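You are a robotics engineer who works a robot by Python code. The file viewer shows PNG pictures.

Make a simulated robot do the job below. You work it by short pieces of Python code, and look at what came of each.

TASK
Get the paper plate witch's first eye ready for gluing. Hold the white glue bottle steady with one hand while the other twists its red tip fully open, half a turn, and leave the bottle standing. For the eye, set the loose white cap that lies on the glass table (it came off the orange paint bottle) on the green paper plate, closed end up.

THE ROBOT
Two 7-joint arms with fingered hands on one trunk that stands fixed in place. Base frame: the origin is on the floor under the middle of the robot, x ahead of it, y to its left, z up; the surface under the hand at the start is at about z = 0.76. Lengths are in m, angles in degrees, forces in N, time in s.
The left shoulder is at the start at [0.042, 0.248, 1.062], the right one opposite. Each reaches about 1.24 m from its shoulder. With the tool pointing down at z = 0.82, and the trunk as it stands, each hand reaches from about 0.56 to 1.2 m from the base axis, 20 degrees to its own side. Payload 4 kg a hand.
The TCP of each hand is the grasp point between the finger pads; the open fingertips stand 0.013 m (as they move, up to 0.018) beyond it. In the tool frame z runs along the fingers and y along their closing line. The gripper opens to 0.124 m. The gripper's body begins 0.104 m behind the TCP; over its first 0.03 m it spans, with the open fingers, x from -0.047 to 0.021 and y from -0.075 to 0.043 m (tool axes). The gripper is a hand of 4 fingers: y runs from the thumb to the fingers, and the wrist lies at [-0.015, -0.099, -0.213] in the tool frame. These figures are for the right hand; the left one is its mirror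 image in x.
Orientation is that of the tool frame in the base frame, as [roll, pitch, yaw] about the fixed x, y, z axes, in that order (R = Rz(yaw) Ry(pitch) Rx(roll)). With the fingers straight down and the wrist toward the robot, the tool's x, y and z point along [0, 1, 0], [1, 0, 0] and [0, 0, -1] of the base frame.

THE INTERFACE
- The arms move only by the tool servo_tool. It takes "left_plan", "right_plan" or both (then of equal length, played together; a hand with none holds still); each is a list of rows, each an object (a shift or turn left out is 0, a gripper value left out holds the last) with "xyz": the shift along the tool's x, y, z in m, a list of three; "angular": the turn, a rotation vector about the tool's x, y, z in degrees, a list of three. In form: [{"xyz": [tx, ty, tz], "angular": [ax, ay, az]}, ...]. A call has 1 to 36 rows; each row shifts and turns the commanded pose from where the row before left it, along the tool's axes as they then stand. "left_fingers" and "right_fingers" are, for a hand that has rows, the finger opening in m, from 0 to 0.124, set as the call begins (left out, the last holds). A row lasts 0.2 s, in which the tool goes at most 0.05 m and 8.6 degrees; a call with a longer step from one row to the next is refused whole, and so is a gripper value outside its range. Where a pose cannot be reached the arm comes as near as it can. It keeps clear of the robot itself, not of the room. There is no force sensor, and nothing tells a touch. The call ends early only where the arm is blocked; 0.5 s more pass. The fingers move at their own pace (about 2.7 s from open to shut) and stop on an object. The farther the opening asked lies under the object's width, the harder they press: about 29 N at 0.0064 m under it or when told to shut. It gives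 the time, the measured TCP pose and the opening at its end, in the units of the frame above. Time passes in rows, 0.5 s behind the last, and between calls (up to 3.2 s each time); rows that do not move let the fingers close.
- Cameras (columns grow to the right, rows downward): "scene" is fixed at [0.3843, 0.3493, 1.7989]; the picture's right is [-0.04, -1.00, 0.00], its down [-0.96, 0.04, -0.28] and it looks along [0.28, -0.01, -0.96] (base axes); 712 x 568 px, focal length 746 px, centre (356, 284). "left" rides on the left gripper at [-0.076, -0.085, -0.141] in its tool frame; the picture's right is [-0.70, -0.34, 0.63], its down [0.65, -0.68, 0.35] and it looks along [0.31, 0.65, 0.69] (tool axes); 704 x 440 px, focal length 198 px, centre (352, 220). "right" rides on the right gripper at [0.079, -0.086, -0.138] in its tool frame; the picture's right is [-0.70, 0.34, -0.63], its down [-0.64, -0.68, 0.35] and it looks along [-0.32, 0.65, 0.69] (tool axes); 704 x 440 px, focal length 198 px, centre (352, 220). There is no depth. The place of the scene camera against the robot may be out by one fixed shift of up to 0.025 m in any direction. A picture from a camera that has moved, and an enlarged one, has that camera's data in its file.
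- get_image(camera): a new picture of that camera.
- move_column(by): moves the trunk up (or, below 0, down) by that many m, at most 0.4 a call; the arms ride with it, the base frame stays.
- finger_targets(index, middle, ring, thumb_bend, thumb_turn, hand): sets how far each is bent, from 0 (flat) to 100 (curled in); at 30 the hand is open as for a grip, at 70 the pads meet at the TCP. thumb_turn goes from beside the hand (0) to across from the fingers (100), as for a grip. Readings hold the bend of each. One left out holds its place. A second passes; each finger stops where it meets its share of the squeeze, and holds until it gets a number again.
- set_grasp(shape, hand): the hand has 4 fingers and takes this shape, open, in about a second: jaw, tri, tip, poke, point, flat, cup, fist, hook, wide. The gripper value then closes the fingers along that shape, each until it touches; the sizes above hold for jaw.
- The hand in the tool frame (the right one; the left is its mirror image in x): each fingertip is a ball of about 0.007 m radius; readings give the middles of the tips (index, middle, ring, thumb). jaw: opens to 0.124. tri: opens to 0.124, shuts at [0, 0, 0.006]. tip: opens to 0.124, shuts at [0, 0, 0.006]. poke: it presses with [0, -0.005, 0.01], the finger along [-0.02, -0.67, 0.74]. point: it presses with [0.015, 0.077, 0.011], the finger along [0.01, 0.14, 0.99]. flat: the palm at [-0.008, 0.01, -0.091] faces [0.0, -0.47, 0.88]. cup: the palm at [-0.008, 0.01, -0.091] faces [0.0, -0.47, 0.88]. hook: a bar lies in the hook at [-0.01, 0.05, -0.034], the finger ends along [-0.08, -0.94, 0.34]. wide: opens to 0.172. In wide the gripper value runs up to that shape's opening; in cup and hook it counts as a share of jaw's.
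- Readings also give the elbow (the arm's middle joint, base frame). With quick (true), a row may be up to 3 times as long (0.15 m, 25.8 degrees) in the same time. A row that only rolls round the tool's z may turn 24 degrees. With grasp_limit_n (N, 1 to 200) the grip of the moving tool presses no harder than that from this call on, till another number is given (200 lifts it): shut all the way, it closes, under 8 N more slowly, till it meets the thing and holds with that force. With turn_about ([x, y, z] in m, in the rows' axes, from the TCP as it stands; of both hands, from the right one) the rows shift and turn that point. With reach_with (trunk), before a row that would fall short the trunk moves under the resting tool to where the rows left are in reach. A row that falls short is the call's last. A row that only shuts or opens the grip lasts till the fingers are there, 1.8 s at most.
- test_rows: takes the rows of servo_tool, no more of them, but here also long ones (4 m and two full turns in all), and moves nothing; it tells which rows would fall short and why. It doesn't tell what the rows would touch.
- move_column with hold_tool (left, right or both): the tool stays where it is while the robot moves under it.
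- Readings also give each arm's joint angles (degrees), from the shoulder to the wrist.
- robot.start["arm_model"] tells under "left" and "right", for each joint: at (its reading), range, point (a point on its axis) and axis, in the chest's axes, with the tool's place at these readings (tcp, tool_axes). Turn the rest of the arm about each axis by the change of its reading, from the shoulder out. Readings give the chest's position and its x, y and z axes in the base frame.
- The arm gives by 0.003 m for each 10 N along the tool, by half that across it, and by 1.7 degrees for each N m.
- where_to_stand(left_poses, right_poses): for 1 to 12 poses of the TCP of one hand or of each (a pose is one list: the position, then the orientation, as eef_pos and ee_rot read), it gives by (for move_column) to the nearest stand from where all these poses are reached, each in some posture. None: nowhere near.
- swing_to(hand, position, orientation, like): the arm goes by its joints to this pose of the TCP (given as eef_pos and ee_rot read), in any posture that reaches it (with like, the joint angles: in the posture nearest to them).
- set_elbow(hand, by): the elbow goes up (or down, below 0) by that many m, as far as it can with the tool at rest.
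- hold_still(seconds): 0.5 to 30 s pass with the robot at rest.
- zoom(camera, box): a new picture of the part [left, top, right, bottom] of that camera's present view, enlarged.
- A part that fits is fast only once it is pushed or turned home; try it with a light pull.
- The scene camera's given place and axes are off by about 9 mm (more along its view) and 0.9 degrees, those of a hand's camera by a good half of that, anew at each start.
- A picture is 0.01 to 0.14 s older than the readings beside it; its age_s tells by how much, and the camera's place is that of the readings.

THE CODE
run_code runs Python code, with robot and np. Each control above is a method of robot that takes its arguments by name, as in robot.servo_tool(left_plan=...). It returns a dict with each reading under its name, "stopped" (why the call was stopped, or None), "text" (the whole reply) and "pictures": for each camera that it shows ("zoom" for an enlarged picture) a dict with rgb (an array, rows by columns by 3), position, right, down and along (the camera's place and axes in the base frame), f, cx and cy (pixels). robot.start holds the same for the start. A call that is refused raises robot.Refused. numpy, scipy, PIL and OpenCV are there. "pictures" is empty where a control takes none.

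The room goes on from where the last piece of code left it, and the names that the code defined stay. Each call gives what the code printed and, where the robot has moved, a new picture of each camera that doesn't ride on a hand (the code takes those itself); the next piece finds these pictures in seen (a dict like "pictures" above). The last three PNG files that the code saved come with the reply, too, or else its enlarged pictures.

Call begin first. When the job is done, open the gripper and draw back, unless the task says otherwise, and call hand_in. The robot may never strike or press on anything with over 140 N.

Request:
begin()

```text
The code runs in /workdir/runs/start0.
clock: 0.0
left_eef_pos: [0.4457, 0.5635, 1.1141]
left_ee_rot: [-179.9, -0.1, 90.0]
left_opening: 0.1236
left_shape: jaw
left_bend: [30.0, 30.0, 30.0, 30.0, 98.0]
left_fingertips: [[-0.0083, 0.069, 0.0053], [0.0085, 0.0698, 0.0042], [0.0259, 0.07, 0.0], [-0.0004, -0.069, 0.0007]]
left_joint angles: [-1.8, 80.4, 56.5, 126.0, 89.6, -100.6, 28.2]
left_elbow: [0.0487, 0.7661, 1.0018]
right_eef_pos: [0.6246, 0.1032, 1.2072]
right_ee_rot: [-179.9, 0.0, 90.0]
right_opening: 0.124
right_shape: jaw
right_bend: [30.0, 30.0, 30.0, 30.0, 98.0]
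right_fingertips: [[0.0081, 0.0686, 0.0054], [-0.009, 0.0689, 0.0042], [-0.0258, 0.0697, 0.0001], [0.0003, -0.069, 0.0006]]
right_joint angles: [133.0, 19.5, -86.6, 102.1, -92.2, 92.8, -97.4]
right_elbow: [0.4539, -0.386, 1.3451]
trunk travel left (down, up): [-0.225, 0.253]
chest position: [0.0071, 0.004, 1.0662]
chest axes: [[0.9876, -0.0006, -0.1567], [0.0, 1.0, -0.0038], [0.1567, 0.0038, 0.9876]]
at 0 s; pictures: scene
```

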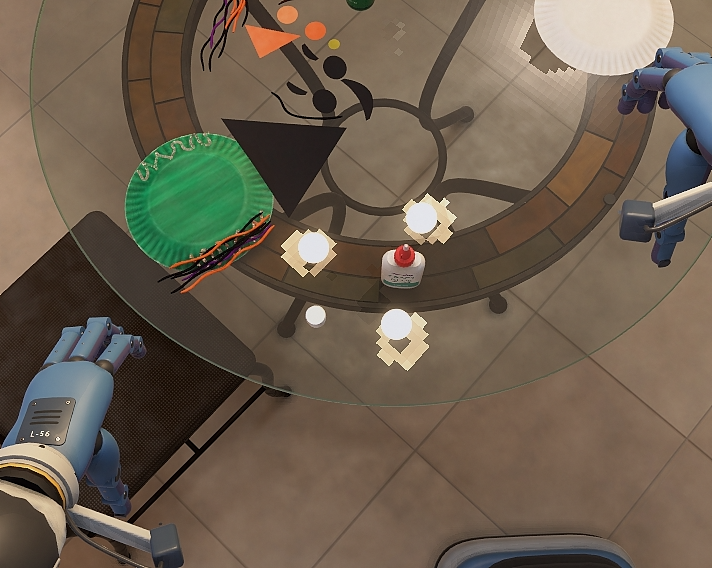

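```python
import numpy as np, json
from PIL import Image
print(robot.start.keys())
print(robot.start['arm_model'])
print({k:v for k,v in robot.start['pictures']['scene'].items() if k!='rgb'})
def save(p,name): Image.fromarray(np.asarray(p['rgb']).astype(np.uint8)).save(name)
r=robot.zoom(camera='scene',box=[270,180,480,380]); print(r['text']); save(r['pictures']['zoom'],'z1.png')
r=robot.zoom(camera='scene',box=[360,220,450,310]); save(r['pictures']['zoom'],'z2.png')
r=robot.zoom(camera='scene',box=[110,100,360,340]); save(r['pictures']['zoom'],'z3.png')
```

```text
dict_keys(['stopped', 'text', 'clock', 'left_eef_pos', 'left_ee_rot', 'left_opening', 'left_shape', 'left_bend', 'left_fingertips', 'left_joint angles', 'left_elbow', 'right_eef_pos', 'right_ee_rot', 'right_opening', 'right_shape', 'right_bend', 'right_fingertips', 'right_joint angles', 'right_elbow', 'trunk travel left (down, up)', 'chest position', 'chest axes', 'pictures', 'arm_model'])
{'left': {'at': [-1.81, 80.38, 56.54, 125.97, 89.55, -100.6, 28.16], 'range': [[-66.0, 170.0], [-23.0, 147.0], [-147.0, 147.0], [2.0, 144.0], [-164.0, 164.0], [-115.0, 115.0], [-172.0, 172.0]], 'point': [[0.0356, 0.1587, 0.0021], [0.0355, 0.244, 0.0025], [0.0347, 0.3979, -0.023], [0.0538, 0.762, -0.0529], [0.1378, 0.7221, 0.0747], [0.2904, 0.5691, 0.3193], [0.3301, 0.5694, 0.2812]], 'axis': [[0.0006, -1.0, -0.0038], [0.9996, 0.0007, -0.0278], [0.0052, -0.9866, 0.1633], [0.8189, -0.0895, -0.5669], [-0.4675, 0.4688, -0.7494], [-0.3264, -0.8794, -0.3465], [-0.7215, -0.005, 0.6924]], 'slides': [False, False, False, False, False, False, False], 'tcp': [0.4222, 0.5555, 0.1245], 'tool_axes': [[-0.0004, 1.0, 0.0069], [0.9872, -0.0007, 0.1594], [0.1594, 0.0069, -0.9872]]}, 'right': {'at': [133.04, 19.49, -86.59, 102.12, -92.18, 92.83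, -97.37], 'range': [[-66.0, 170.0], [-23.0, 147.0], [-147.0, 147.0], [2.0, 144.0], [-164.0, 164.0], [-115.0, 115.0], [-172.0, 172.0]], 'point': [[0.0358, -0.1668, 0.0009], [0.0358, -0.2521, 0.0006], [0.143, -0.3045, 0.1012], [0.4003, -0.3923, 0.3459], [0.4345, -0.2451, 0.3916], [0.4517, 0.0779, 0.4352], [0.4913, 0.0782, 0.3971]], 'axis': [[0.0006, -1.0, -0.0038], [0.6852, 0.0031, -0.7283], [0.6868, -0.3357, 0.6447], [-0.6984, -0.0591, 0.7132], [0.0526, 0.9896, 0.1336], [-0.6867, 0.133, -0.7147], [0.7215, 0.0051, -0.6923]], 'slides': [False, False, False, False, False, False, False], 'tcp': [0.5835, 0.0944, 0.2406], 'tool_axes': [[-0.0005, 1.0, 0.0069], [0.9872, -0.0006, 0.1596], [0.1596, 0.0069, -0.9872]]}}
{'position': array([0.3843, 0.3493, 1.7989]), 'right': array([-0.0395, -0.9992,  0.    ]), 'down': array([-0.9606,  0.038 , -0.2754]), 'along': array([ 0.2752, -0.0109, -0.9613]), 'f': 746.0, 'cx': 356.0, 'cy': 284.0, 'age_s': 0.111}
2.84 times; it has an f, cx and cy of its own
at 0 s; pictures: z1.png, z2.png, z3.png
```

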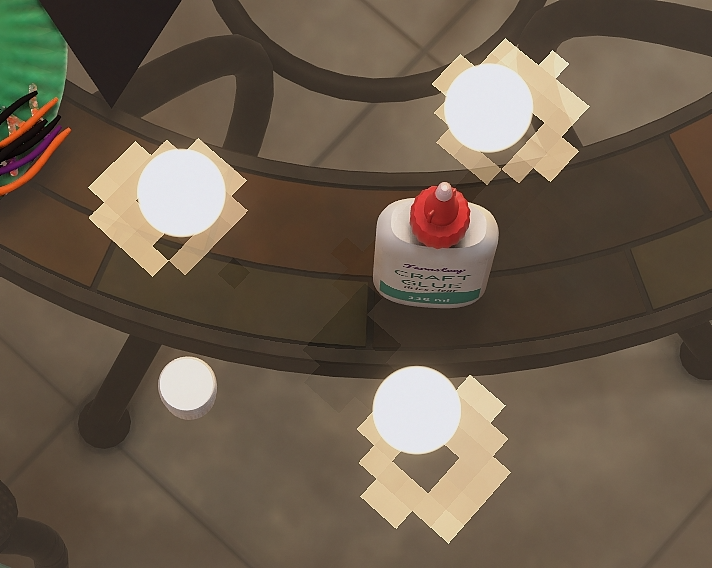

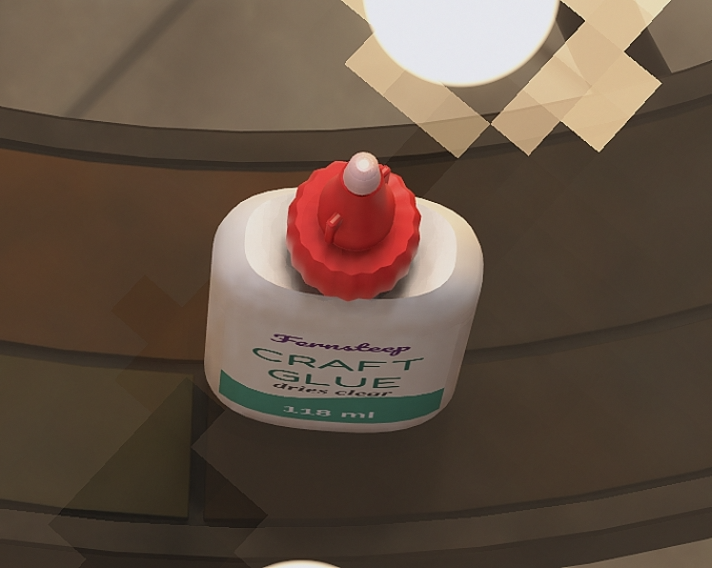

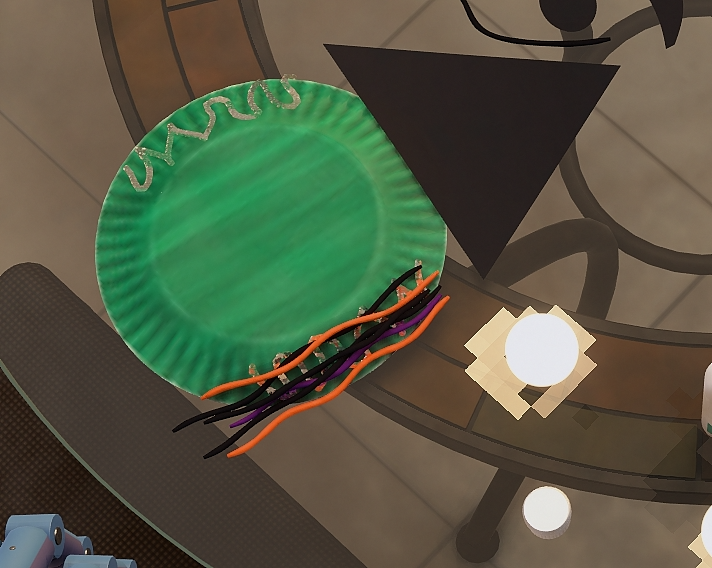

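```python
r=robot.zoom(camera='scene',box=[290,290,342,342]); save(r['pictures']['zoom'],'z1.png'); capz0=r['pictures']['zoom']
for c in ['left','right']:
    r=robot.get_image(camera=c); save(r['pictures'][c],c+'.png'); print({k:v for k,v in r['pictures'][c].items() if k!='rgb'})
```

```text
{'position': array([0.3633, 0.4875, 1.2552]), 'right': array([-0.3385, -0.6966, -0.6326]), 'down': array([-0.6819,  0.6448, -0.3453]), 'along': array([ 0.6484,  0.3145, -0.6932]), 'f': 197.8, 'cx': 352.0, 'cy': 220.0, 'age_s': 0.11}
{'position': array([0.5382, 0.1827, 1.3445]), 'right': array([ 0.3371, -0.6957,  0.6344]), 'down': array([-0.6826, -0.6447, -0.3443]), 'along': array([ 0.6484, -0.3169, -0.6922]), 'f': 197.8, 'cx': 352.0, 'cy': 220.0, 'age_s': 0.118}
at 0 s; pictures: z1.png, left.png, right.png
```

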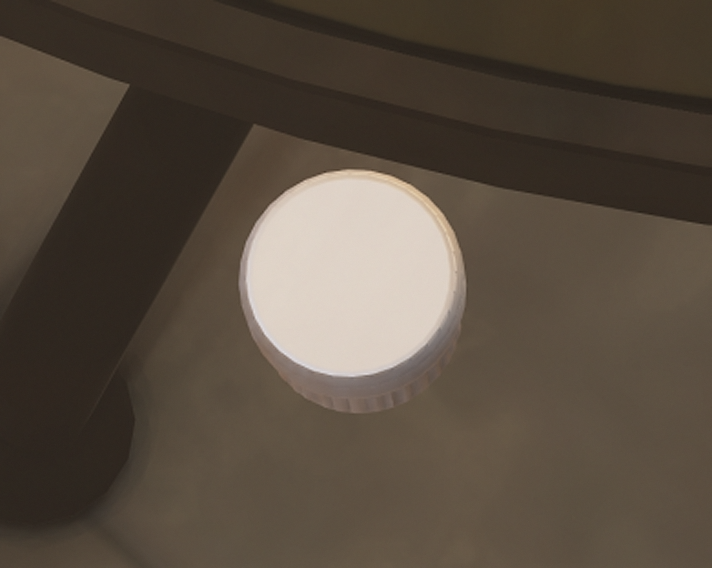

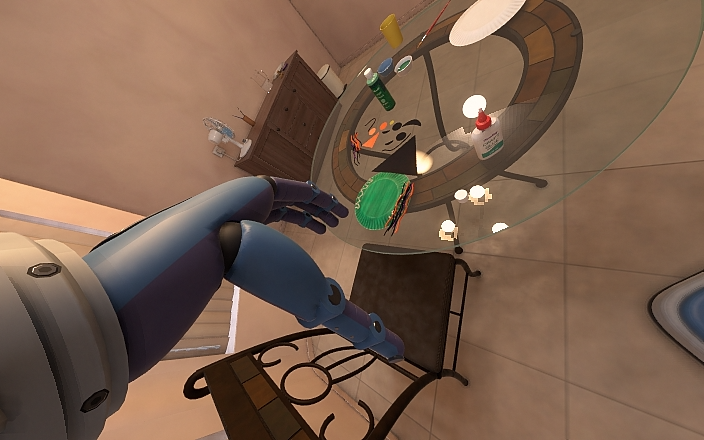

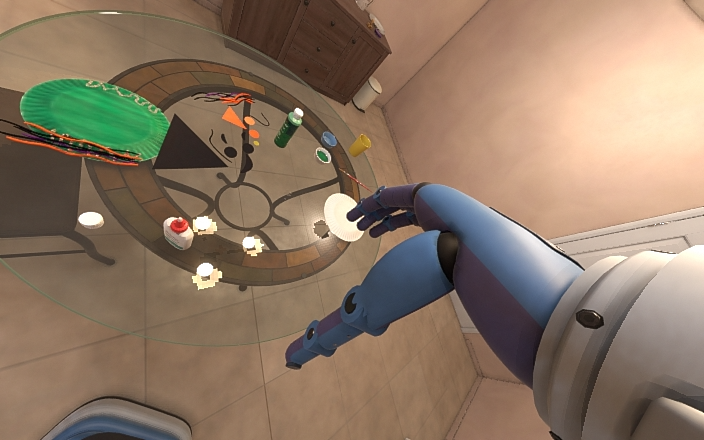

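```python
def ray(p,u,v):
    d=np.array(p['along'])+np.array(p['right'])*(u-p['cx'])/p['f']+np.array(p['down'])*(v-p['cy'])/p['f']
    return np.array(p['position']),d/np.linalg.norm(d)
def onz(p,u,v,z):
    o,d=ray(p,u,v); return o+d*(z-o[2])/d[2]
def proj(p,X):
    d=np.array(X)-np.array(p['position']); w=d@np.array(p['along'])
    return np.array([p['cx']+p['f']*(d@np.array(p['right']))/w,p['cy']+p['f']*(d@np.array(p['down']))/w])
def tri(rays):
    A=np.zeros((3,3));b=np.zeros(3)
    for o,d in rays:
        M=np.eye(3)-np.outer(d,d);A+=M;b+=M@o
    X=np.linalg.solve(A,b)
    return X,[round(float(np.linalg.norm(np.cross(X-o,d))),4) for o,d in rays]
def zm(c,box,name):
    r=robot.zoom(camera=c,box=[int(b) for b in box]); p=r['pictures']['zoom']; save(p,name); return p
zl=zm('left',[430,90,558,218],'z1.png')
zr=zm('right',[70,180,210,270],'z2.png')
zs=zm('scene',[295,225,435,337],'z3.png')
for p in (zl,zr,zs): print({k:v for k,v in p.items() if k!='rgb'},p['rgb'].shape)
```

```text
{'position': array([0.3633, 0.4875, 1.2552]), 'right': array([-0.3385, -0.6966, -0.6326]), 'down': array([-0.6819,  0.6448, -0.3453]), 'along': array([ 0.6484,  0.3145, -0.6932]), 'f': 679.8, 'cx': -136.1, 'cy': 446.9, 'age_s': 0.11} (440, 704, 3)
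{'position': array([0.5382, 0.1827, 1.3445]), 'right': array([ 0.3371, -0.6957,  0.6344]), 'down': array([-0.6826, -0.6447, -0.3443]), 'along': array([ 0.6484, -0.3169, -0.6922]), 'f': 966.9, 'cx': 1388.4, 'cy': 195.6, 'age_s': 0.118} (440, 704, 3)
{'position': array([0.3843, 0.3493, 1.7989]), 'right': array([-0.0395, -0.9992,  0.    ]), 'down': array([-0.9606,  0.038 , -0.2754]), 'along': array([ 0.2752, -0.0109, -0.9613]), 'f': 3783.3, 'cx': 310.4, 'cy': 299.2, 'age_s': 0.111} (568, 712, 3)
at 0 s; pictures: z1.png, z2.png, z3.png
```

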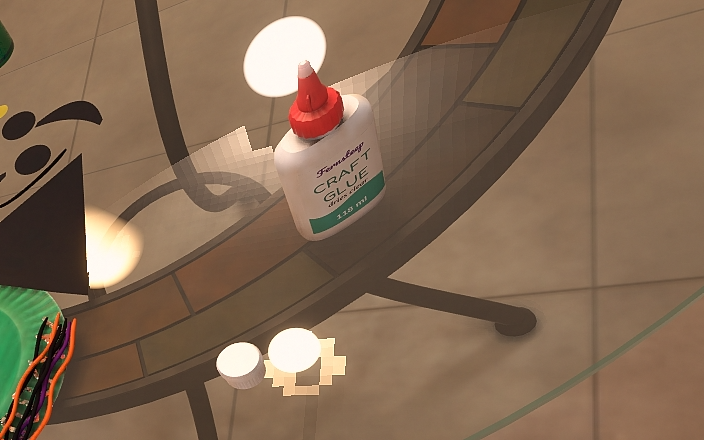

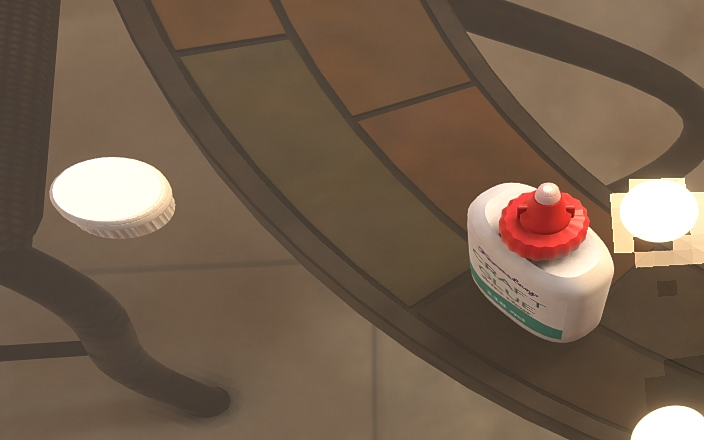

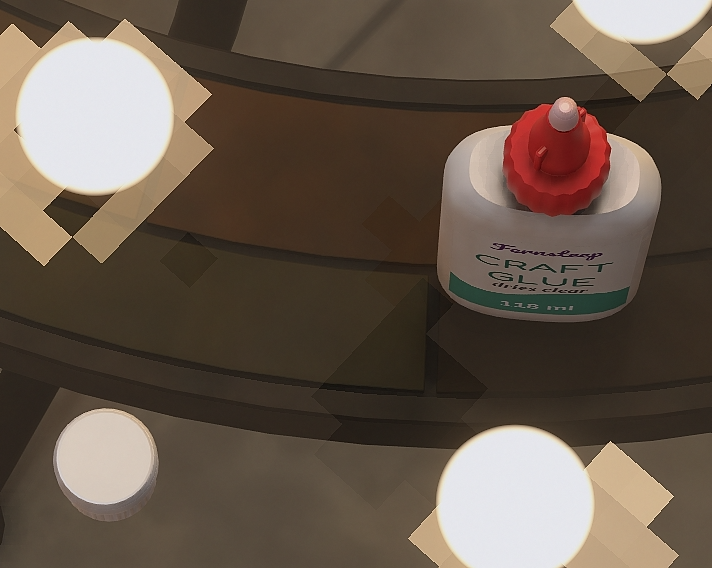

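```python
tipR=[ray(zl,305,63),ray(zr,548,190),ray(zs,565,105)]
capR=[ray(zl,239,359),ray(zr,109,189),ray(zs,104,459)]
for n,R in (('tip',tipR),('cap',capR)):
    print(n,tri(R),tri(R[:2]),tri([R[0],R[2]]),tri(R[1:]))
sc=robot.start['pictures']['scene']
for z in (0.76,0.78):
    print(z,'plate',onz(sc,198,203,z),'cap',onz(zs,104,459,z))
print('base front', onz(zs,545,322,.76), onz(zl,345,226,.76), onz(zr,510,320,.76))
```

```text
tip (array([0.6792076 , 0.28408119, 0.9006653 ]), [0.0076, 0.0126, 0.0143]) (array([0.67153371, 0.29066081, 0.90321185]), [0.0067, 0.0067]) (array([0.7014867 , 0.27421674, 0.87397849]), [0.0042, 0.0042]) (array([0.66136519, 0.27662825, 0.95358909]), [0.0097, 0.0097])
cap (array([0.62371019, 0.40604853, 0.7811238 ]), [0.0086, 0.0092, 0.0125]) (array([0.61945645, 0.411365  , 0.78008542]), [0.0061, 0.0061]) (array([0.64626436, 0.40328713, 0.73549663]), [0.0055, 0.0055]) (array([0.6152496 , 0.39267873, 0.82279664]), [0.0067, 0.0067])
0.76 plate [0.81693497 0.56859264 0.76      ] cap [0.63713529 0.39758279 0.76      ]
0.78 plate [0.80860626 0.56437101 0.78      ] cap [0.63226792 0.3966533  0.78      ]
base front [0.67231454 0.2709415  0.76      ] [0.66677833 0.3007135  0.76      ] [0.65143411 0.28606995 0.76      ]
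at 0 s; pictures: none, as the robot has not moved
```

```python
from scipy.spatial.transform import Rotation as Rot
from scipy.optimize import least_squares
S=dict(robot.start)
def upd(r):
    for k,v in r.items():
        if k not in('pictures','text','stopped'): S[k]=v
    return r
def Rof(e): return Rot.from_euler('xyz',e,degrees=True).as_matrix()
def eul(R): return [float(a) for a in Rot.from_matrix(R).as_euler('xyz',degrees=True)]
def pose(h,r=None):
    r=r or S
    return np.array(r[h+'_eef_pos'],float),Rof(r[h+'_ee_rot'])
def Rz(a): return Rot.from_euler('z',a,degrees=True).as_matrix()
def Rx(a): return Rot.from_euler('x',a,degrees=True).as_matrix()
def Ry(a): return Rot.from_euler('y',a,degrees=True).as_matrix()
RD=np.array([[0,1,0],[1,0,0],[0,0,-1.]]).T
AM=robot.start['arm_model']
def fk(h,q):
    m=AM[h]; R=np.eye(3); t=np.zeros(3); pts=[]
    for i in range(7):
        a=np.array(m['axis'][i]);a/=np.linalg.norm(a); p=np.array(m['point'][i])
        pts.append(R@p+t)
        Ri=Rot.from_rotvec(a*np.radians(q[i]-m['at'][i])).as_matrix()
        t=t+R@(p-Ri@p); R=R@Ri
    C=np.array(S['chest axes']).T; c=np.array(S['chest position'])
    return C@(R@np.array(m['tcp'])+t)+c, C@R@np.array(m['tool_axes']).T, [C@p+c for p in pts]
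for h in ('left','right'):
    p,R,pts=fk(h,S[h+'_joint angles']); print(h,p.round(3),np.round(eul(R),1),np.round(pts,3))
def ik(h,P,R,q0,w=0.0003):
    lo,hi=np.array(AM[h]['range']).T
    def f(q):
        p,Rr,_=fk(h,q)
        return np.r_[(p-P)*10,Rot.from_matrix(Rr.T@R).as_rotvec()*2,(q-q0)*w]
    s=least_squares(f,np.clip(q0,lo+4,hi-4),bounds=(lo+3,hi-3))
    return s.x,np.linalg.norm(s.fun[:6])
def Rhold(az,tilt):
    # right hand, az: heading of the fingers, tilt: pitched down
    z=np.array([np.cos(np.radians(az))*np.cos(np.radians(tilt)),np.sin(np.radians(az))*np.cos(np.radians(tilt)),-np.sin(np.radians(tilt))])
    y=np.array([np.sin(np.radians(az)),-np.cos(np.radians(az)),0]); x=np.cross(y,z)
    return np.array([x,y,z]).T
rng=np.random.default_rng(0)
for tilt in (10,20,30):
  for k in range(5):
    lo,hi=np.array(AM['right']['range']).T
    q,e=ik('right',np.array([0.68,0.285,0.82]),Rhold(84,tilt),rng.uniform(lo,hi)*0.6,1e-5)
    if e<0.01: print(tilt,q.round(0),np.round(fk('right',q)[2][3],3),np.round(fk('right',q)[2][5],3))
print(robot.where_to_stand(right_poses=[[0.68,0.285,0.82]+eul(Rhold(84,15))],left_poses=[[0.68,0.285,0.89]+eul(Rz(a)@RD) for a in (-90,-45,0,45,90)])['text'])
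```

```text
left [0.443 0.559 1.121] [179.9  -0.2  89.9] [[0.043 0.163 1.062]
 [0.043 0.248 1.062]
 [0.038 0.402 1.037]
 [0.052 0.766 1.003]
 [0.155 0.726 1.116]
 [0.344 0.574 1.334]
 [0.377 0.574 1.29 ]]
right [0.621 0.099 1.212] [179.9  -0.2  90. ] [[ 0.043 -0.163  1.062]
 [ 0.043 -0.248  1.062]
 [ 0.164 -0.3    1.145]
 [ 0.457 -0.387  1.346]
 [ 0.498 -0.24   1.385]
 [ 0.522  0.083  1.425]
 [ 0.555  0.083  1.381]]
10 [ 29.  -5. -36. 107.  17. -45.  77.] [ 0.246 -0.178  0.587] [0.559 0.084 0.842]
10 [  24.  -12.  -30.  107. -161.   47. -114.] [ 0.209 -0.123  0.584] [0.559 0.084 0.842]
10 [ 20. -20. -24. 107.  21. -51.  54.] [ 0.171 -0.057  0.595] [0.559 0.084 0.842]
10 [ 35.   2. -43. 107.  14. -42.  91.] [ 0.292 -0.239  0.605] [0.559 0.084 0.842]
10 [ 23. -14. -28. 107.  20. -48.  63.] [ 0.2   -0.108  0.585] [0.559 0.084 0.842]
20 [ 105.   13. -119.  108.   -7.  -47. -169.] [ 0.555 -0.335  1.103] [0.56  0.091 0.879]
20 [ 23. -20. -25. 108.  13. -60.  56.] [ 0.196 -0.058  0.602] [0.56  0.091 0.879]
30 [ 37.  -4. -40. 108.  11. -66.  77.] [ 0.312 -0.184  0.62 ] [0.561 0.104 0.914]
30 [ 52.   9. -57. 108.  15. -60. 102.] [ 0.414 -0.302  0.701] [0.561 0.104 0.914]
30 [ 36.  -5. -39. 108.  11. -66.  76.] [ 0.305 -0.176  0.618] [0.561 0.104 0.914]
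30 [ 37.  -5. -40. 108.  11. -66.  77.] [ 0.31  -0.182  0.62 ] [0.561 0.104 0.914]
by: 0.0
at 0 s; pictures: scene
```

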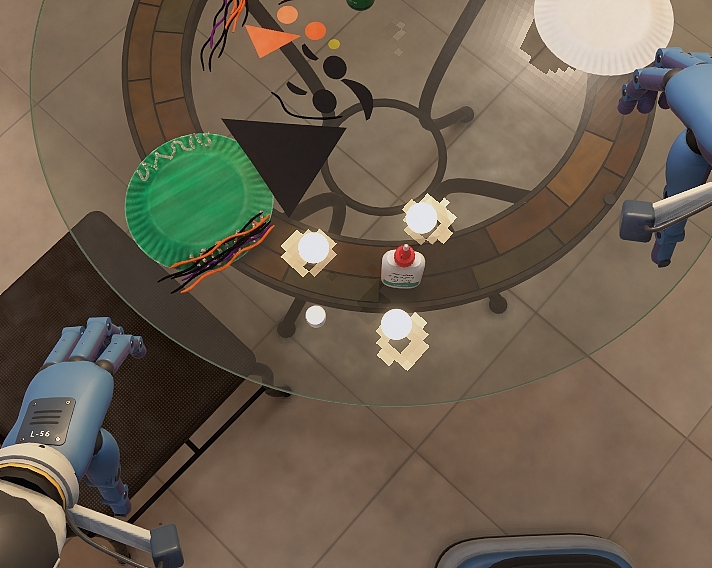

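```python
for tilt in (15,25):
  for q0 in ([52,9,-57,108,15,-60,102],[65,15,-72,108,10,-55,120],[78,15,-87,108,5,-55,135],[90,15,-100,108,0,-50,150]):
    q,e=ik('right',np.array([0.68,0.285,0.82]),Rhold(84,tilt),np.array(q0,float))
    print(tilt,round(e,4),q.round(0),np.round(fk('right',q)[2][3],3),np.round(fk('right',q)[2][5],3))
q=np.array(S['left_joint angles'])
for a in (0,-30,-60,-90,-120,-90,-60,-30,0,30,60,90,120):
    q,e=ik('left',np.array([0.68,0.285,0.89]),Rz(a)@RD,q)
    print(a,round(e,4),q.round(0),np.round(fk('left',q)[2][3],3),np.round(fk('left',q)[2][5],3))
# table rim
for uv in [(31,100),(60,220),(150,325),(270,387),(390,405),(500,390),(600,345),(700,250)]:
    print(uv,onz(sc,*uv,0.76).round(3))
```

```text
15 0.0001 [ 44.   9. -53. 108.  10. -45. 106.] [ 0.362 -0.3    0.653] [0.559 0.087 0.861]
15 0.0001 [ 56.  16. -67. 108.   5. -43. 127.] [ 0.429 -0.358  0.729] [0.559 0.087 0.861]
15 0.0001 [ 68.  19. -80. 108.  -0. -43. 145.] [ 0.478 -0.385  0.811] [0.559 0.087 0.861]
15 0.0001 [ 80.  20. -92. 108.  -5. -43. 162.] [ 0.515 -0.391  0.896] [0.559 0.087 0.861]
25 0.0 [ 50.   9. -56. 109.  13. -55. 103.] [ 0.398 -0.304  0.685] [0.561 0.097 0.896]
25 0.0 [ 63.  16. -71. 109.  12. -52. 122.] [ 0.463 -0.359  0.775] [0.561 0.097 0.896]
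25 0.0 [ 76.  19. -84. 109.  10. -49. 139.] [ 0.508 -0.381  0.867] [0.561 0.097 0.896]
25 0.0 [ 88.  19. -97. 109.   7. -48. 155.] [ 0.537 -0.38   0.961] [0.561 0.097 0.896]
0 0.0002 [-49. 121.  57. 123.  65. -61.  71.] [0.301 0.679 1.201] [0.581 0.3   1.103]
-30 0.0003 [-51. 117.  59. 119.  82. -47.  30.] [0.28  0.698 1.176] [0.602 0.348 1.103]
-60 0.0003 [-60. 116.  69. 113. 108. -49. -18.] [0.288 0.701 1.143] [0.643 0.378 1.103]
-90 0.0002 [-63. 120.  71. 105. 128. -61. -56.] [0.319 0.683 1.141] [0.695 0.384 1.103]
-120 0.0001 [-63. 126.  70.  98. 137. -78. -85.] [0.36  0.651 1.153] [0.743 0.363 1.103]
-90 0.0001 [-59. 120.  66. 105. 130. -60. -58.] [0.319 0.679 1.159] [0.695 0.384 1.103]
-60 0.0003 [-53. 118.  59. 113. 112. -45. -20.] [0.287 0.694 1.175] [0.643 0.378 1.103]
-30 0.0004 [-51. 117.  59. 119.  82. -47.  30.] [0.28  0.698 1.178] [0.602 0.348 1.103]
0 0.0002 [-51. 120.  60. 123.  65. -62.  70.] [0.301 0.682 1.189] [0.581 0.3   1.103]
30 0.0001 [-52. 126.  60. 123.  64. -81. 101.] [0.341 0.648 1.211] [0.587 0.248 1.103]
60 0.0001 [-52. 133.  60. 118.  73. -96. 127.] [0.382 0.608 1.228] [0.617 0.207 1.103]
90 0.0001 [ -54.  138.   60.  111.   88. -106.  151.] [0.412 0.574 1.232] [0.665 0.186 1.103]
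120 0.1343 [ -47.  144.   48.  103.  110. -102.  169.] [0.419 0.532 1.285] [0.721 0.202 1.107]
(31, 100) [1.    0.832 0.76 ]
(60, 220) [0.798 0.773 0.76 ]
(150, 325) [0.633 0.633 0.76 ]
(270, 387) [0.537 0.463 0.76 ]
(390, 405) [0.506 0.297 0.76 ]
(500, 390) [0.52  0.143 0.76 ]
(600, 345) [ 0.578 -0.004  0.76 ]
(700, 250) [ 0.714 -0.169  0.76 ]
at 0 s; pictures: none, as the robot has not moved
```

```python
Pp=np.array([0.66,0.08,1.02]); Rp=Rhold(84,22)
qg,e=ik('right',Pp,Rp,np.array([85,19,-80,109,10,-49,135.])); print(qg.round(0),e,np.round(fk('right',qg)[2][3],3))
q0=np.array(S['right_joint angles'])
for t in np.linspace(0,1,9):
    p,R,pts=fk('right',q0+(qg-q0)*t); print(round(t,2),p.round(3),pts[3].round(3),pts[5].round(3))
def plan(h,P,R,start=None,step=0.03,astep=6.0,n=None):
    p0,R0=start if start is not None else pose(h)
    rv=Rot.from_matrix(R0.T@R).as_rotvec(); d=np.array(P)-p0
    n=n or max(1,int(np.ceil(max(np.linalg.norm(d)/step,np.degrees(np.linalg.norm(rv))/astep))))
    rows=[];Rc=R0
    for i in range(n):
        rows.append({'xyz':[float(x) for x in Rc.T@d/n],'angular':[float(x) for x in np.degrees(rv)/n]})
        Rc=Rc@Rot.from_rotvec(rv/n).as_matrix()
    return rows
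rows=plan('right',Pp,Rp); print(len(rows)); print(robot.test_rows(right_plan=rows)['text'])
```

```text
[ 91.  43. -78. 127.  34. -46. 134.] 0.00013073265375712628 [ 0.443 -0.578  1.012]
0.0 [0.621 0.099 1.212] [ 0.457 -0.387  1.346] [0.522 0.083 1.425]
0.12 [0.572 0.171 1.179] [ 0.474 -0.413  1.304] [0.541 0.057 1.383]
0.25 [0.538 0.216 1.195] [ 0.486 -0.438  1.26 ] [0.555 0.031 1.34 ]
0.38 [0.541 0.228 1.222] [ 0.492 -0.463  1.215] [0.564 0.006 1.296]
0.5 [0.573 0.215 1.227] [ 0.493 -0.487  1.171] [ 0.569 -0.019  1.252]
0.62 [0.608 0.189 1.201] [ 0.488 -0.511  1.128] [ 0.569 -0.043  1.209]
0.75 [0.633 0.158 1.154] [ 0.478 -0.534  1.087] [ 0.564 -0.067  1.166]
0.88 [0.65  0.123 1.095] [ 0.463 -0.556  1.048] [ 0.554 -0.09   1.125]
1.0 [0.66 0.08 1.02] [ 0.443 -0.578  1.012] [ 0.54  -0.112  1.086]
12
every row is in reach
right fingertips at the last pose, as now bent (base frame): [[0.729, 0.08, 1.027], [0.728, 0.073, 1.011], [0.728, 0.062, 0.998], [0.591, 0.087, 1.021]]
at 0 s; pictures: scene
```

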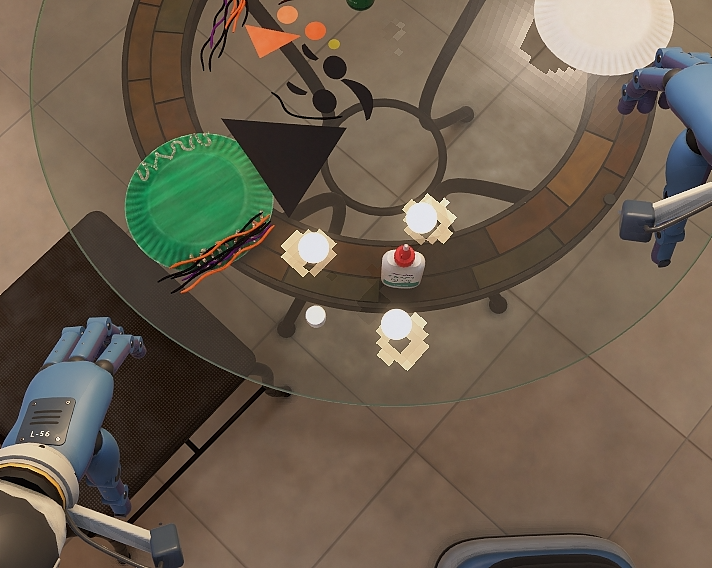

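```python
def st(h):
    print(h,S[h+'_eef_pos'],S[h+'_ee_rot'],'open',S[h+'_opening'],'q',S[h+'_joint angles'],'elb',S[h+'_elbow'])
def go(h,P,R=None,step=0.03,astep=6.0,fingers=None,extra=0,start=None,**kw):
    if R is None: R=pose(h)[1]
    rows=plan(h,P,R,step=step,astep=astep,start=start)+[{'xyz':[0,0,0]}]*extra
    while rows:
        a={h+'_plan':rows[:36]}; rows=rows[36:]
        if fingers is not None: a[h+'_fingers']=fingers
        r=upd(robot.servo_tool(**a,**kw))
        if r['stopped']: print('STOPPED',r['stopped'],r['text']); break
    st(h); return r
def img(c,name=None):
    r=upd(robot.get_image(camera=c)); p=r['pictures'][c]; save(p,name or c+'.png'); return p
r=go('right',Pp,Rp); print(r['text'])
pr=img('right')
```

```text
right [0.6605, 0.079, 1.021] [179.7, -67.9, 84.3] open 0.124 q [92.9, 43.7, -78.2, 127.1, -144.6, 45.7, -45.5] elb [0.441, -0.5817, 1.0183]
clock: 3.7
left_eef_pos: [0.4458, 0.5638, 1.1141]
left_ee_rot: [-179.9, 0.0, 90.0]
left_opening: 0.1236
left_shape: jaw
left_bend: [30.0, 30.0, 30.0, 30.0, 98.0]
left_fingertips: [[-0.0083, 0.069, 0.0053], [0.0085, 0.0698, 0.0042], [0.0259, 0.07, 0.0], [-0.0004, -0.069, 0.0007]]
left_joint angles: [-1.3, 80.7, 57.0, 125.5, 90.1, -100.9, 28.0]
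left_elbow: [0.0539, 0.7657, 0.9951]
right_eef_pos: [0.6605, 0.079, 1.021]
right_ee_rot: [179.7, -67.9, 84.3]
right_opening: 0.124
right_shape: jaw
right_bend: [30.0, 30.0, 30.0, 30.0, 98.0]
right_fingertips: [[0.0081, 0.0686, 0.0054], [-0.009, 0.0689, 0.0042], [-0.0258, 0.0697, 0.0001], [0.0003, -0.069, 0.0006]]
right_joint angles: [92.9, 43.7, -78.2, 127.1, -144.6, 45.7, -45.5]
right_elbow: [0.441, -0.5817, 1.0183]
right joints allow a turn about the tool's z of: [360.0, -160.0]
trunk travel left (down, up): [-0.225, 0.253]
chest position: [0.0085, 0.0023, 1.0593]
chest axes: [[0.9865, -0.0004, -0.164], [0.0, 1.0, -0.0024], [0.164, 0.0023, 0.9865]]
at 4 s; pictures: scene, right.png
```

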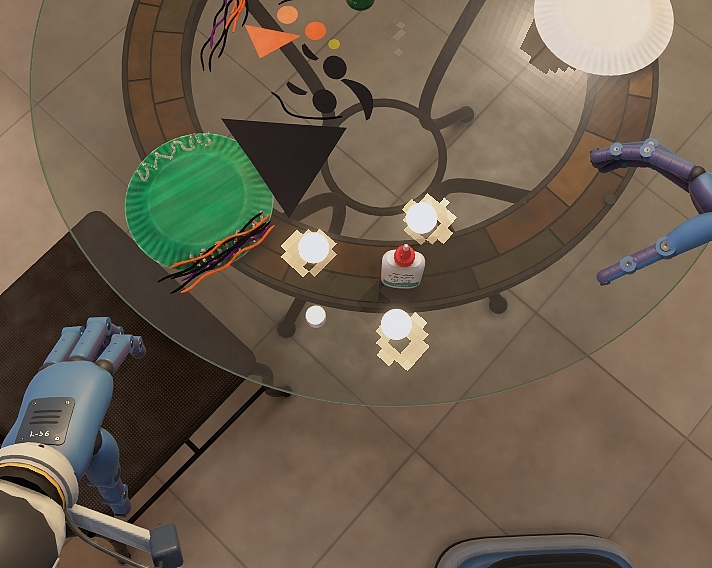

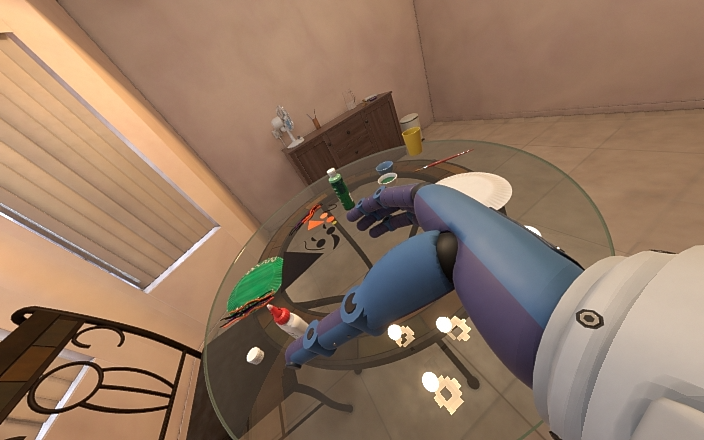

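```python
def zat(c,X,name,half=37):
    p=robot.get_image(camera=c)['pictures'][c]
    u,v=proj(p,X); H,W=p['rgb'].shape[:2]
    hw=half*W/H
    u=np.clip(u,hw,W-hw); v=np.clip(v,half,H-half)
    return zm(c,[round(u-hw),round(v-half),round(u+hw),round(v+half)],name)
rows=plan('right',[0.68,0.285,0.82],Rhold(84,22)); print(robot.test_rows(right_plan=rows)['text'])
q=np.array(S['right_joint angles'])
print(ik('right',np.array([0.68,0.285,0.82]),Rhold(84,22),q))
zr1=zat('right',[0.65,0.345,0.83],'z1.png',half=45)
```

```text
right hand would fall short: row 9, 10 (row 9: joint 5 at its end (1 is at the shoulder); short by 0.008 m and 0.0 degrees; another posture of the arm reaches the last pose; with reach_with the robot looks for a place from which the rows are in reach)
right fingertips at the last pose, as now bent (base frame): [[0.748, 0.286, 0.826], [0.748, 0.279, 0.811], [0.748, 0.268, 0.797], [0.61, 0.294, 0.82]]
(array([  41.74617178,    3.0428498 ,  -44.9236093 ,  107.85244543,
       -161.        ,   55.08136353,  -92.83690717]), np.float64(0.12158107334294131))
at 4 s; pictures: scene, z1.png
```

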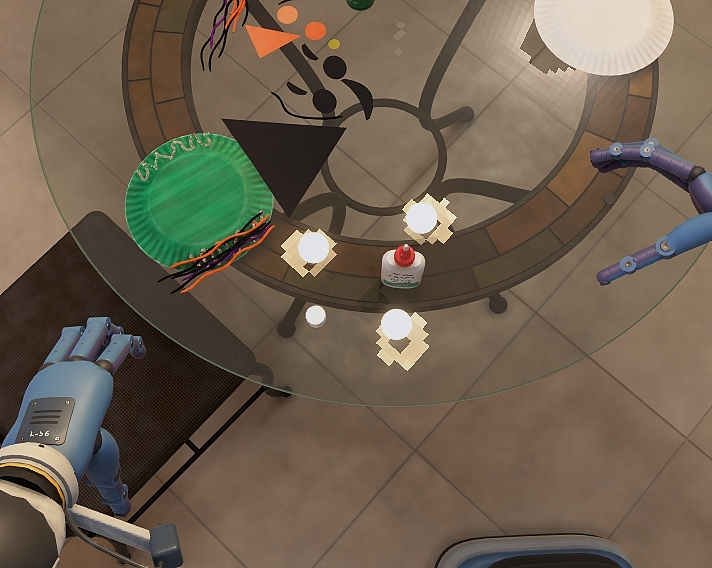

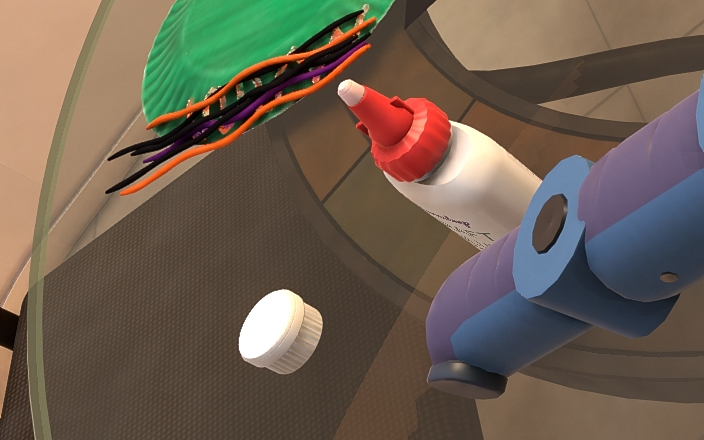

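```python
q0=np.array(S['right_joint angles']); 
Pp=np.array([0.66,0.08,1.04]); qg,e=ik('right',Pp,Rp,np.array([91,43,-78,127,34,-46,134.]))
for t in np.linspace(0,1,9):
    p,R,pts=fk('right',q0+(qg-q0)*t); print(round(t,2),p.round(3),pts[3].round(3),pts[5].round(3))
try:
    r=upd(robot.swing_to(hand='right',position=[float(x) for x in Pp],orientation=eul(Rp),like=[float(x) for x in qg])); print(r['stopped']); st('right')
except robot.Refused as ex: print('refused',ex)
```

```text
0.0 [0.657 0.075 1.026] [ 0.443 -0.583  1.017] [ 0.537 -0.117  1.091]
0.12 [0.607 0.105 1.052] [ 0.444 -0.582  1.018] [ 0.538 -0.116  1.093]
0.25 [0.588 0.115 1.092] [ 0.444 -0.582  1.019] [ 0.538 -0.116  1.095]
0.38 [0.596 0.112 1.122] [ 0.445 -0.581  1.019] [ 0.538 -0.115  1.097]
0.5 [0.618 0.105 1.132] [ 0.446 -0.58   1.02 ] [ 0.539 -0.114  1.098]
0.62 [0.638 0.099 1.123] [ 0.446 -0.579  1.021] [ 0.539 -0.114  1.1  ]
0.75 [0.651 0.094 1.103] [ 0.447 -0.579  1.021] [ 0.539 -0.113  1.102]
0.88 [0.659 0.089 1.077] [ 0.448 -0.578  1.022] [ 0.54  -0.112  1.104]
1.0 [0.66 0.08 1.04] [ 0.449 -0.577  1.023] [ 0.54  -0.112  1.106]
None
right [0.6601, 0.0798, 1.0401] [179.8, -68.0, 84.3] open 0.124 q [98.3, 44.0, -81.9, 126.8, 36.7, -44.2, 137.3] elb [0.4408, -0.5826, 1.0543]
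at 9 s; pictures: scene
```

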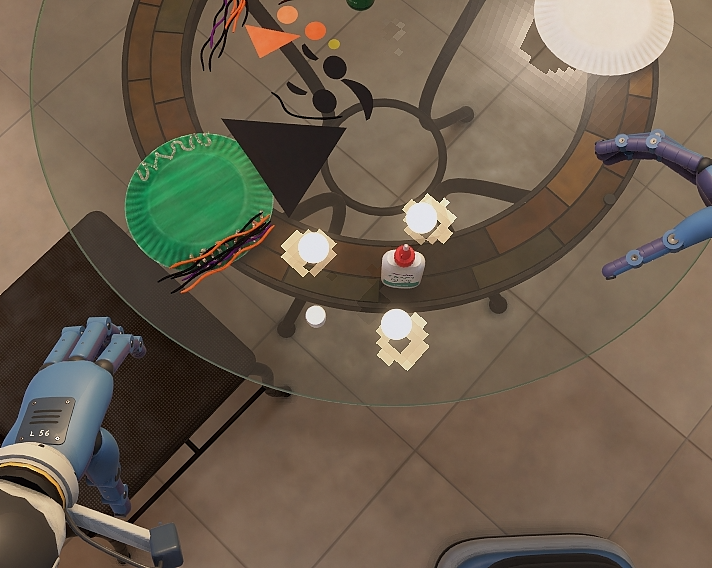

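```python
pl0=img('left')
print('chair',tri([ray(pl0,187,388),ray(pr,14,314)]))
r=upd(robot.set_grasp(shape='tip',hand='left')); print(S['left_fingertips'],S['left_bend'],S['left_opening'])
for o in (0.04,0.02,0.012):
    r=upd(robot.servo_tool(left_plan=[{}],left_fingers=o)); print(o,S['left_fingertips'],S['left_bend'],S['left_opening'])
pl=img('left')
z=zm('left',[250,170,450,330],'z1.png')
z=zm('scene',[0,300,240,568],'z2.png')
```

```text
chair (array([0.53995264, 1.21558951, 1.02230696]), [0.0011, 0.0011])
[[0.0002, 0.0685, 0.0054], [0.0089, -0.0073, -0.0508], [0.0235, -0.0108, -0.0605], [-0.0004, -0.069, 0.0007]] [30.0, 90.0, 92.0, 30.0, 98.0] 0.1233
0.04 [[0.0002, 0.0263, 0.0042], [0.009, -0.0059, -0.0568], [0.0225, -0.0104, -0.0668], [-0.0017, -0.0306, 0.0068]] [57.0, 93.0, 95.0, 56.0, 100.0] 0.0414
0.02 [[-0.0008, 0.0173, 0.0056], [0.0086, -0.007, -0.0571], [0.0235, -0.0111, -0.0665], [-0.0009, -0.0199, 0.008]] [63.0, 93.0, 95.0, 62.0, 100.0] 0.0217
0.012 [[0.0005, 0.0121, 0.0049], [0.0086, -0.007, -0.0571], [0.0226, -0.0102, -0.0674], [-0.0008, -0.0156, 0.007]] [66.0, 93.0, 95.0, 65.0, 100.0] 0.0131
at 16 s; pictures: scene, left.png, z1.png, z2.png
```

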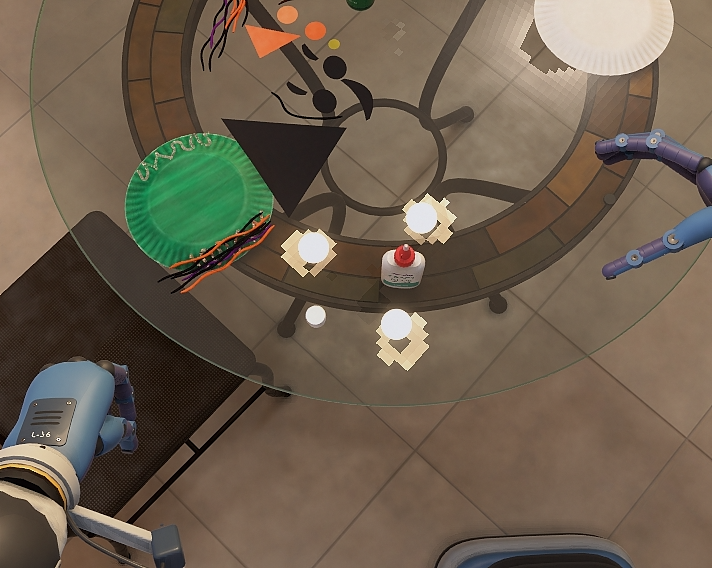

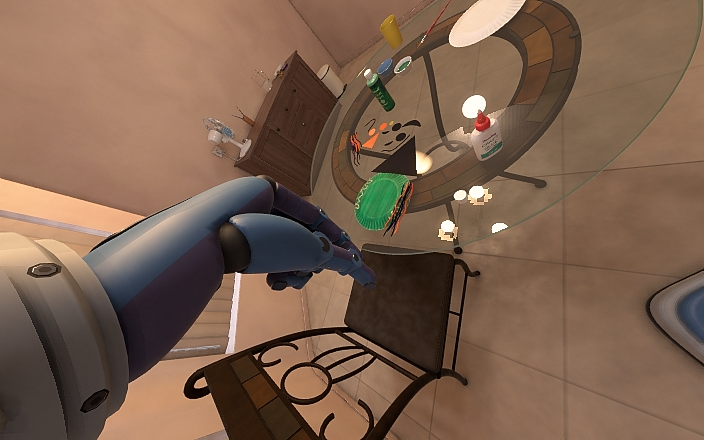

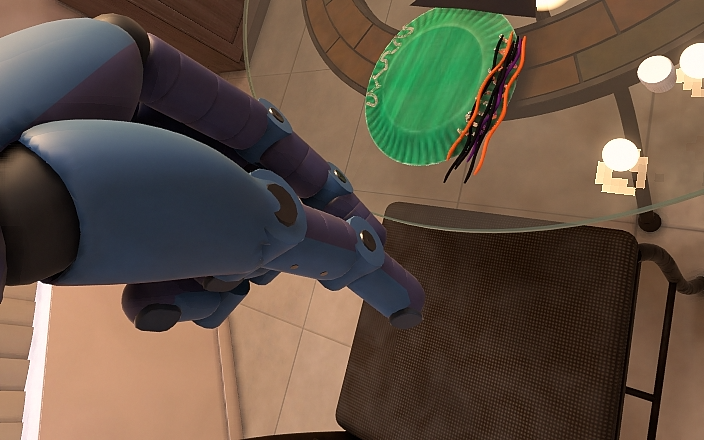

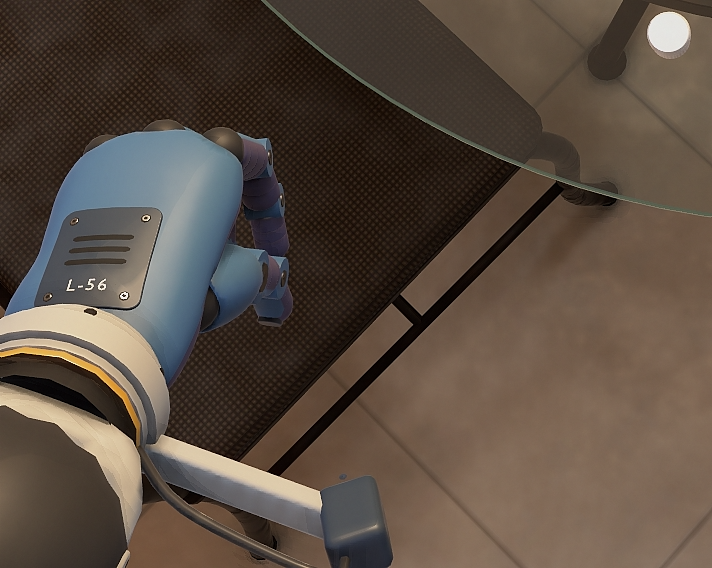

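```python
X,e=tri([ray(pl0,455,256),ray(sc,262,382)]); print('seat front near',X,e)
zs_=X[2]
for uv in [(345,328),(440,372),(363,245)]: print(uv,onz(pl0,*uv,zs_).round(3))
for uv in [(187,388),(212,400),(225,438)]: print(uv,onz(pl0,*uv,1.02).round(3))
rows=plan('left',[0.58,0.42,1.04],RD); print(robot.test_rows(left_plan=rows)['text'])
q=np.array(S['left_joint angles'])
print(ik('left',np.array([0.58,0.42,1.04]),RD,q))
```

```text
seat front near [0.58363703 0.51623965 0.54632393] [0.0171, 0.0171]
(345, 328) [0.6   1.057 0.546]
(440, 372) [0.348 0.773 0.546]
(363, 245) [0.861 0.815 0.546]
(187, 388) [0.543 1.226 1.02 ]
(212, 400) [0.475 1.073 1.02 ]
(225, 438) [0.403 1.006 1.02 ]
every row is in reach
left fingertips at the last pose, as now bent (base frame): [[0.592, 0.42, 1.034], [0.573, 0.429, 1.096], [0.57, 0.443, 1.106], [0.565, 0.419, 1.032]]
(array([-20.09221488, 101.57963504,  50.09804065, 126.6714187 ,
        83.7311167 , -73.86265674,  47.55752321]), np.float64(0.00010029738122981675))
at 16 s; pictures: scene
```

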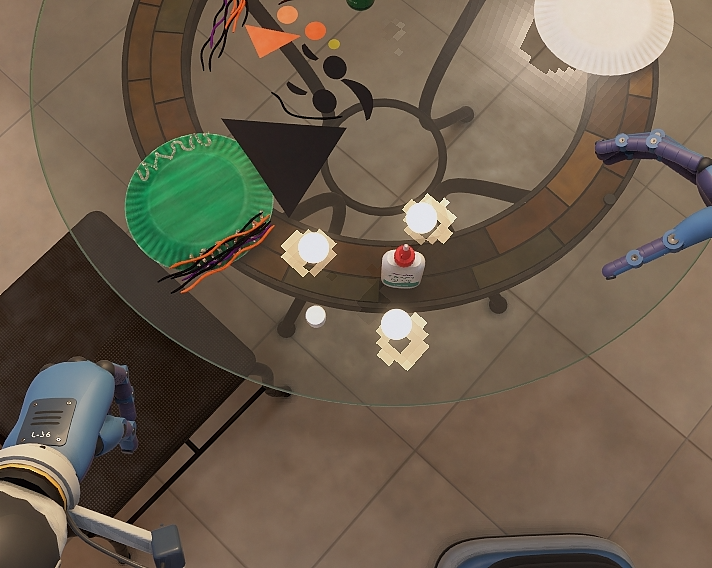

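```python
r=go('left',[0.60,0.40,0.96],RD,fingers=0.05)
L=[]
def obs(c,tag):
    p=img(c)
    a=zat(c,[0.675,0.288,0.865],'z1.png',half=37)
    b=zat(c,[0.62,0.408,0.775],'z2.png',half=37)
    d=dict(c=c,full=p,tip=a,cap=b,pose=pose(c),tag=tag); L.append(d); return d
d=obs('left','a')
```

```text
left [0.5985, 0.3991, 0.9595] [-179.8, 0.0, 90.0] open 0.0499 q [-20.7, 104.9, 40.0, 129.1, 76.4, -65.1, 54.4] elb [0.1454, 0.7431, 1.1761]
at 18 s; pictures: scene, left.png, z1.png, z2.png
```

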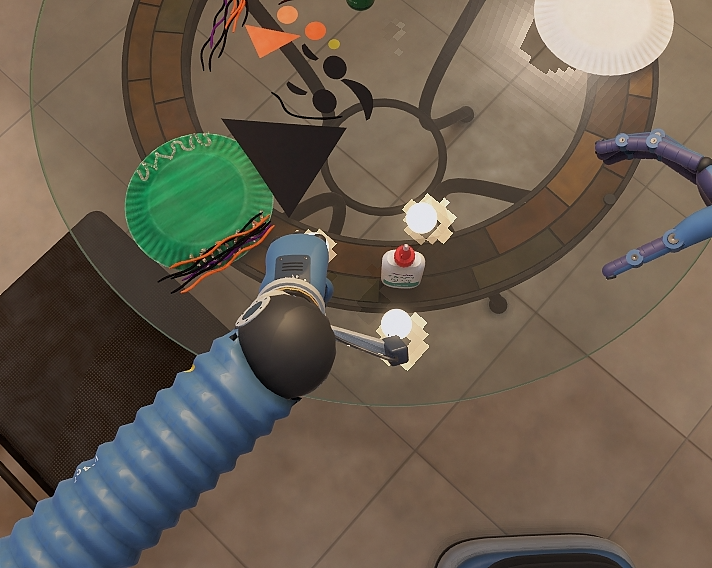

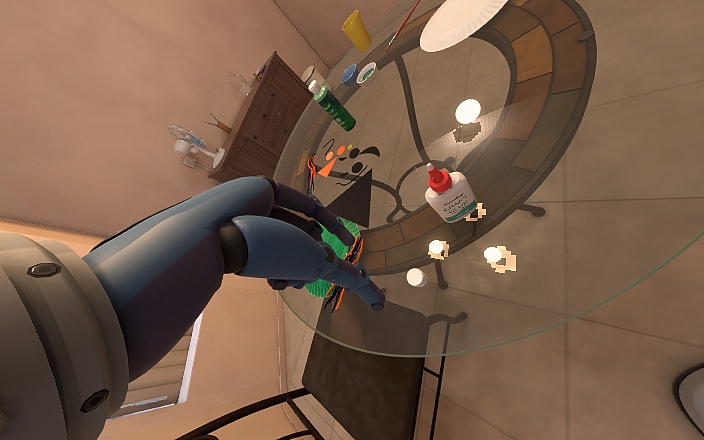

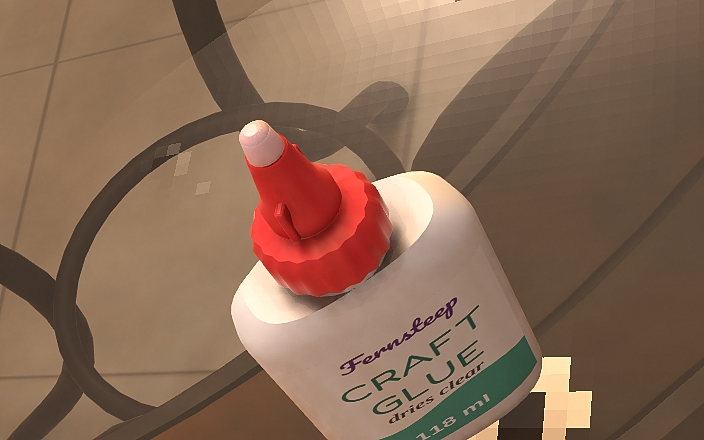

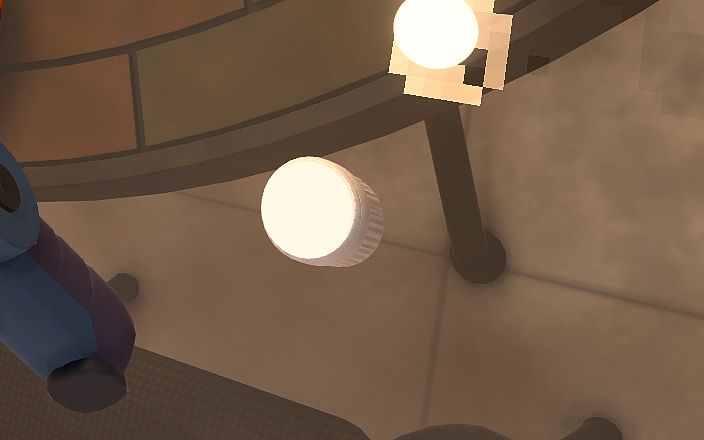

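```python
L[0]['tipuv']=(254,129); L[0]['capuv']=(308,207)
r=go('left',[0.66,0.37,0.96],Rz(-50)@RD)
d=obs('left','b')
```

```text
left [0.6606, 0.3712, 0.9617] [179.9, -0.1, 40.0] open 0.0499 q [-32.2, 111.1, 47.1, 113.7, 114.7, -50.6, -15.5] elb [0.2036, 0.7232, 1.1973]
at 20 s; pictures: scene, left.png, z1.png, z2.png
```

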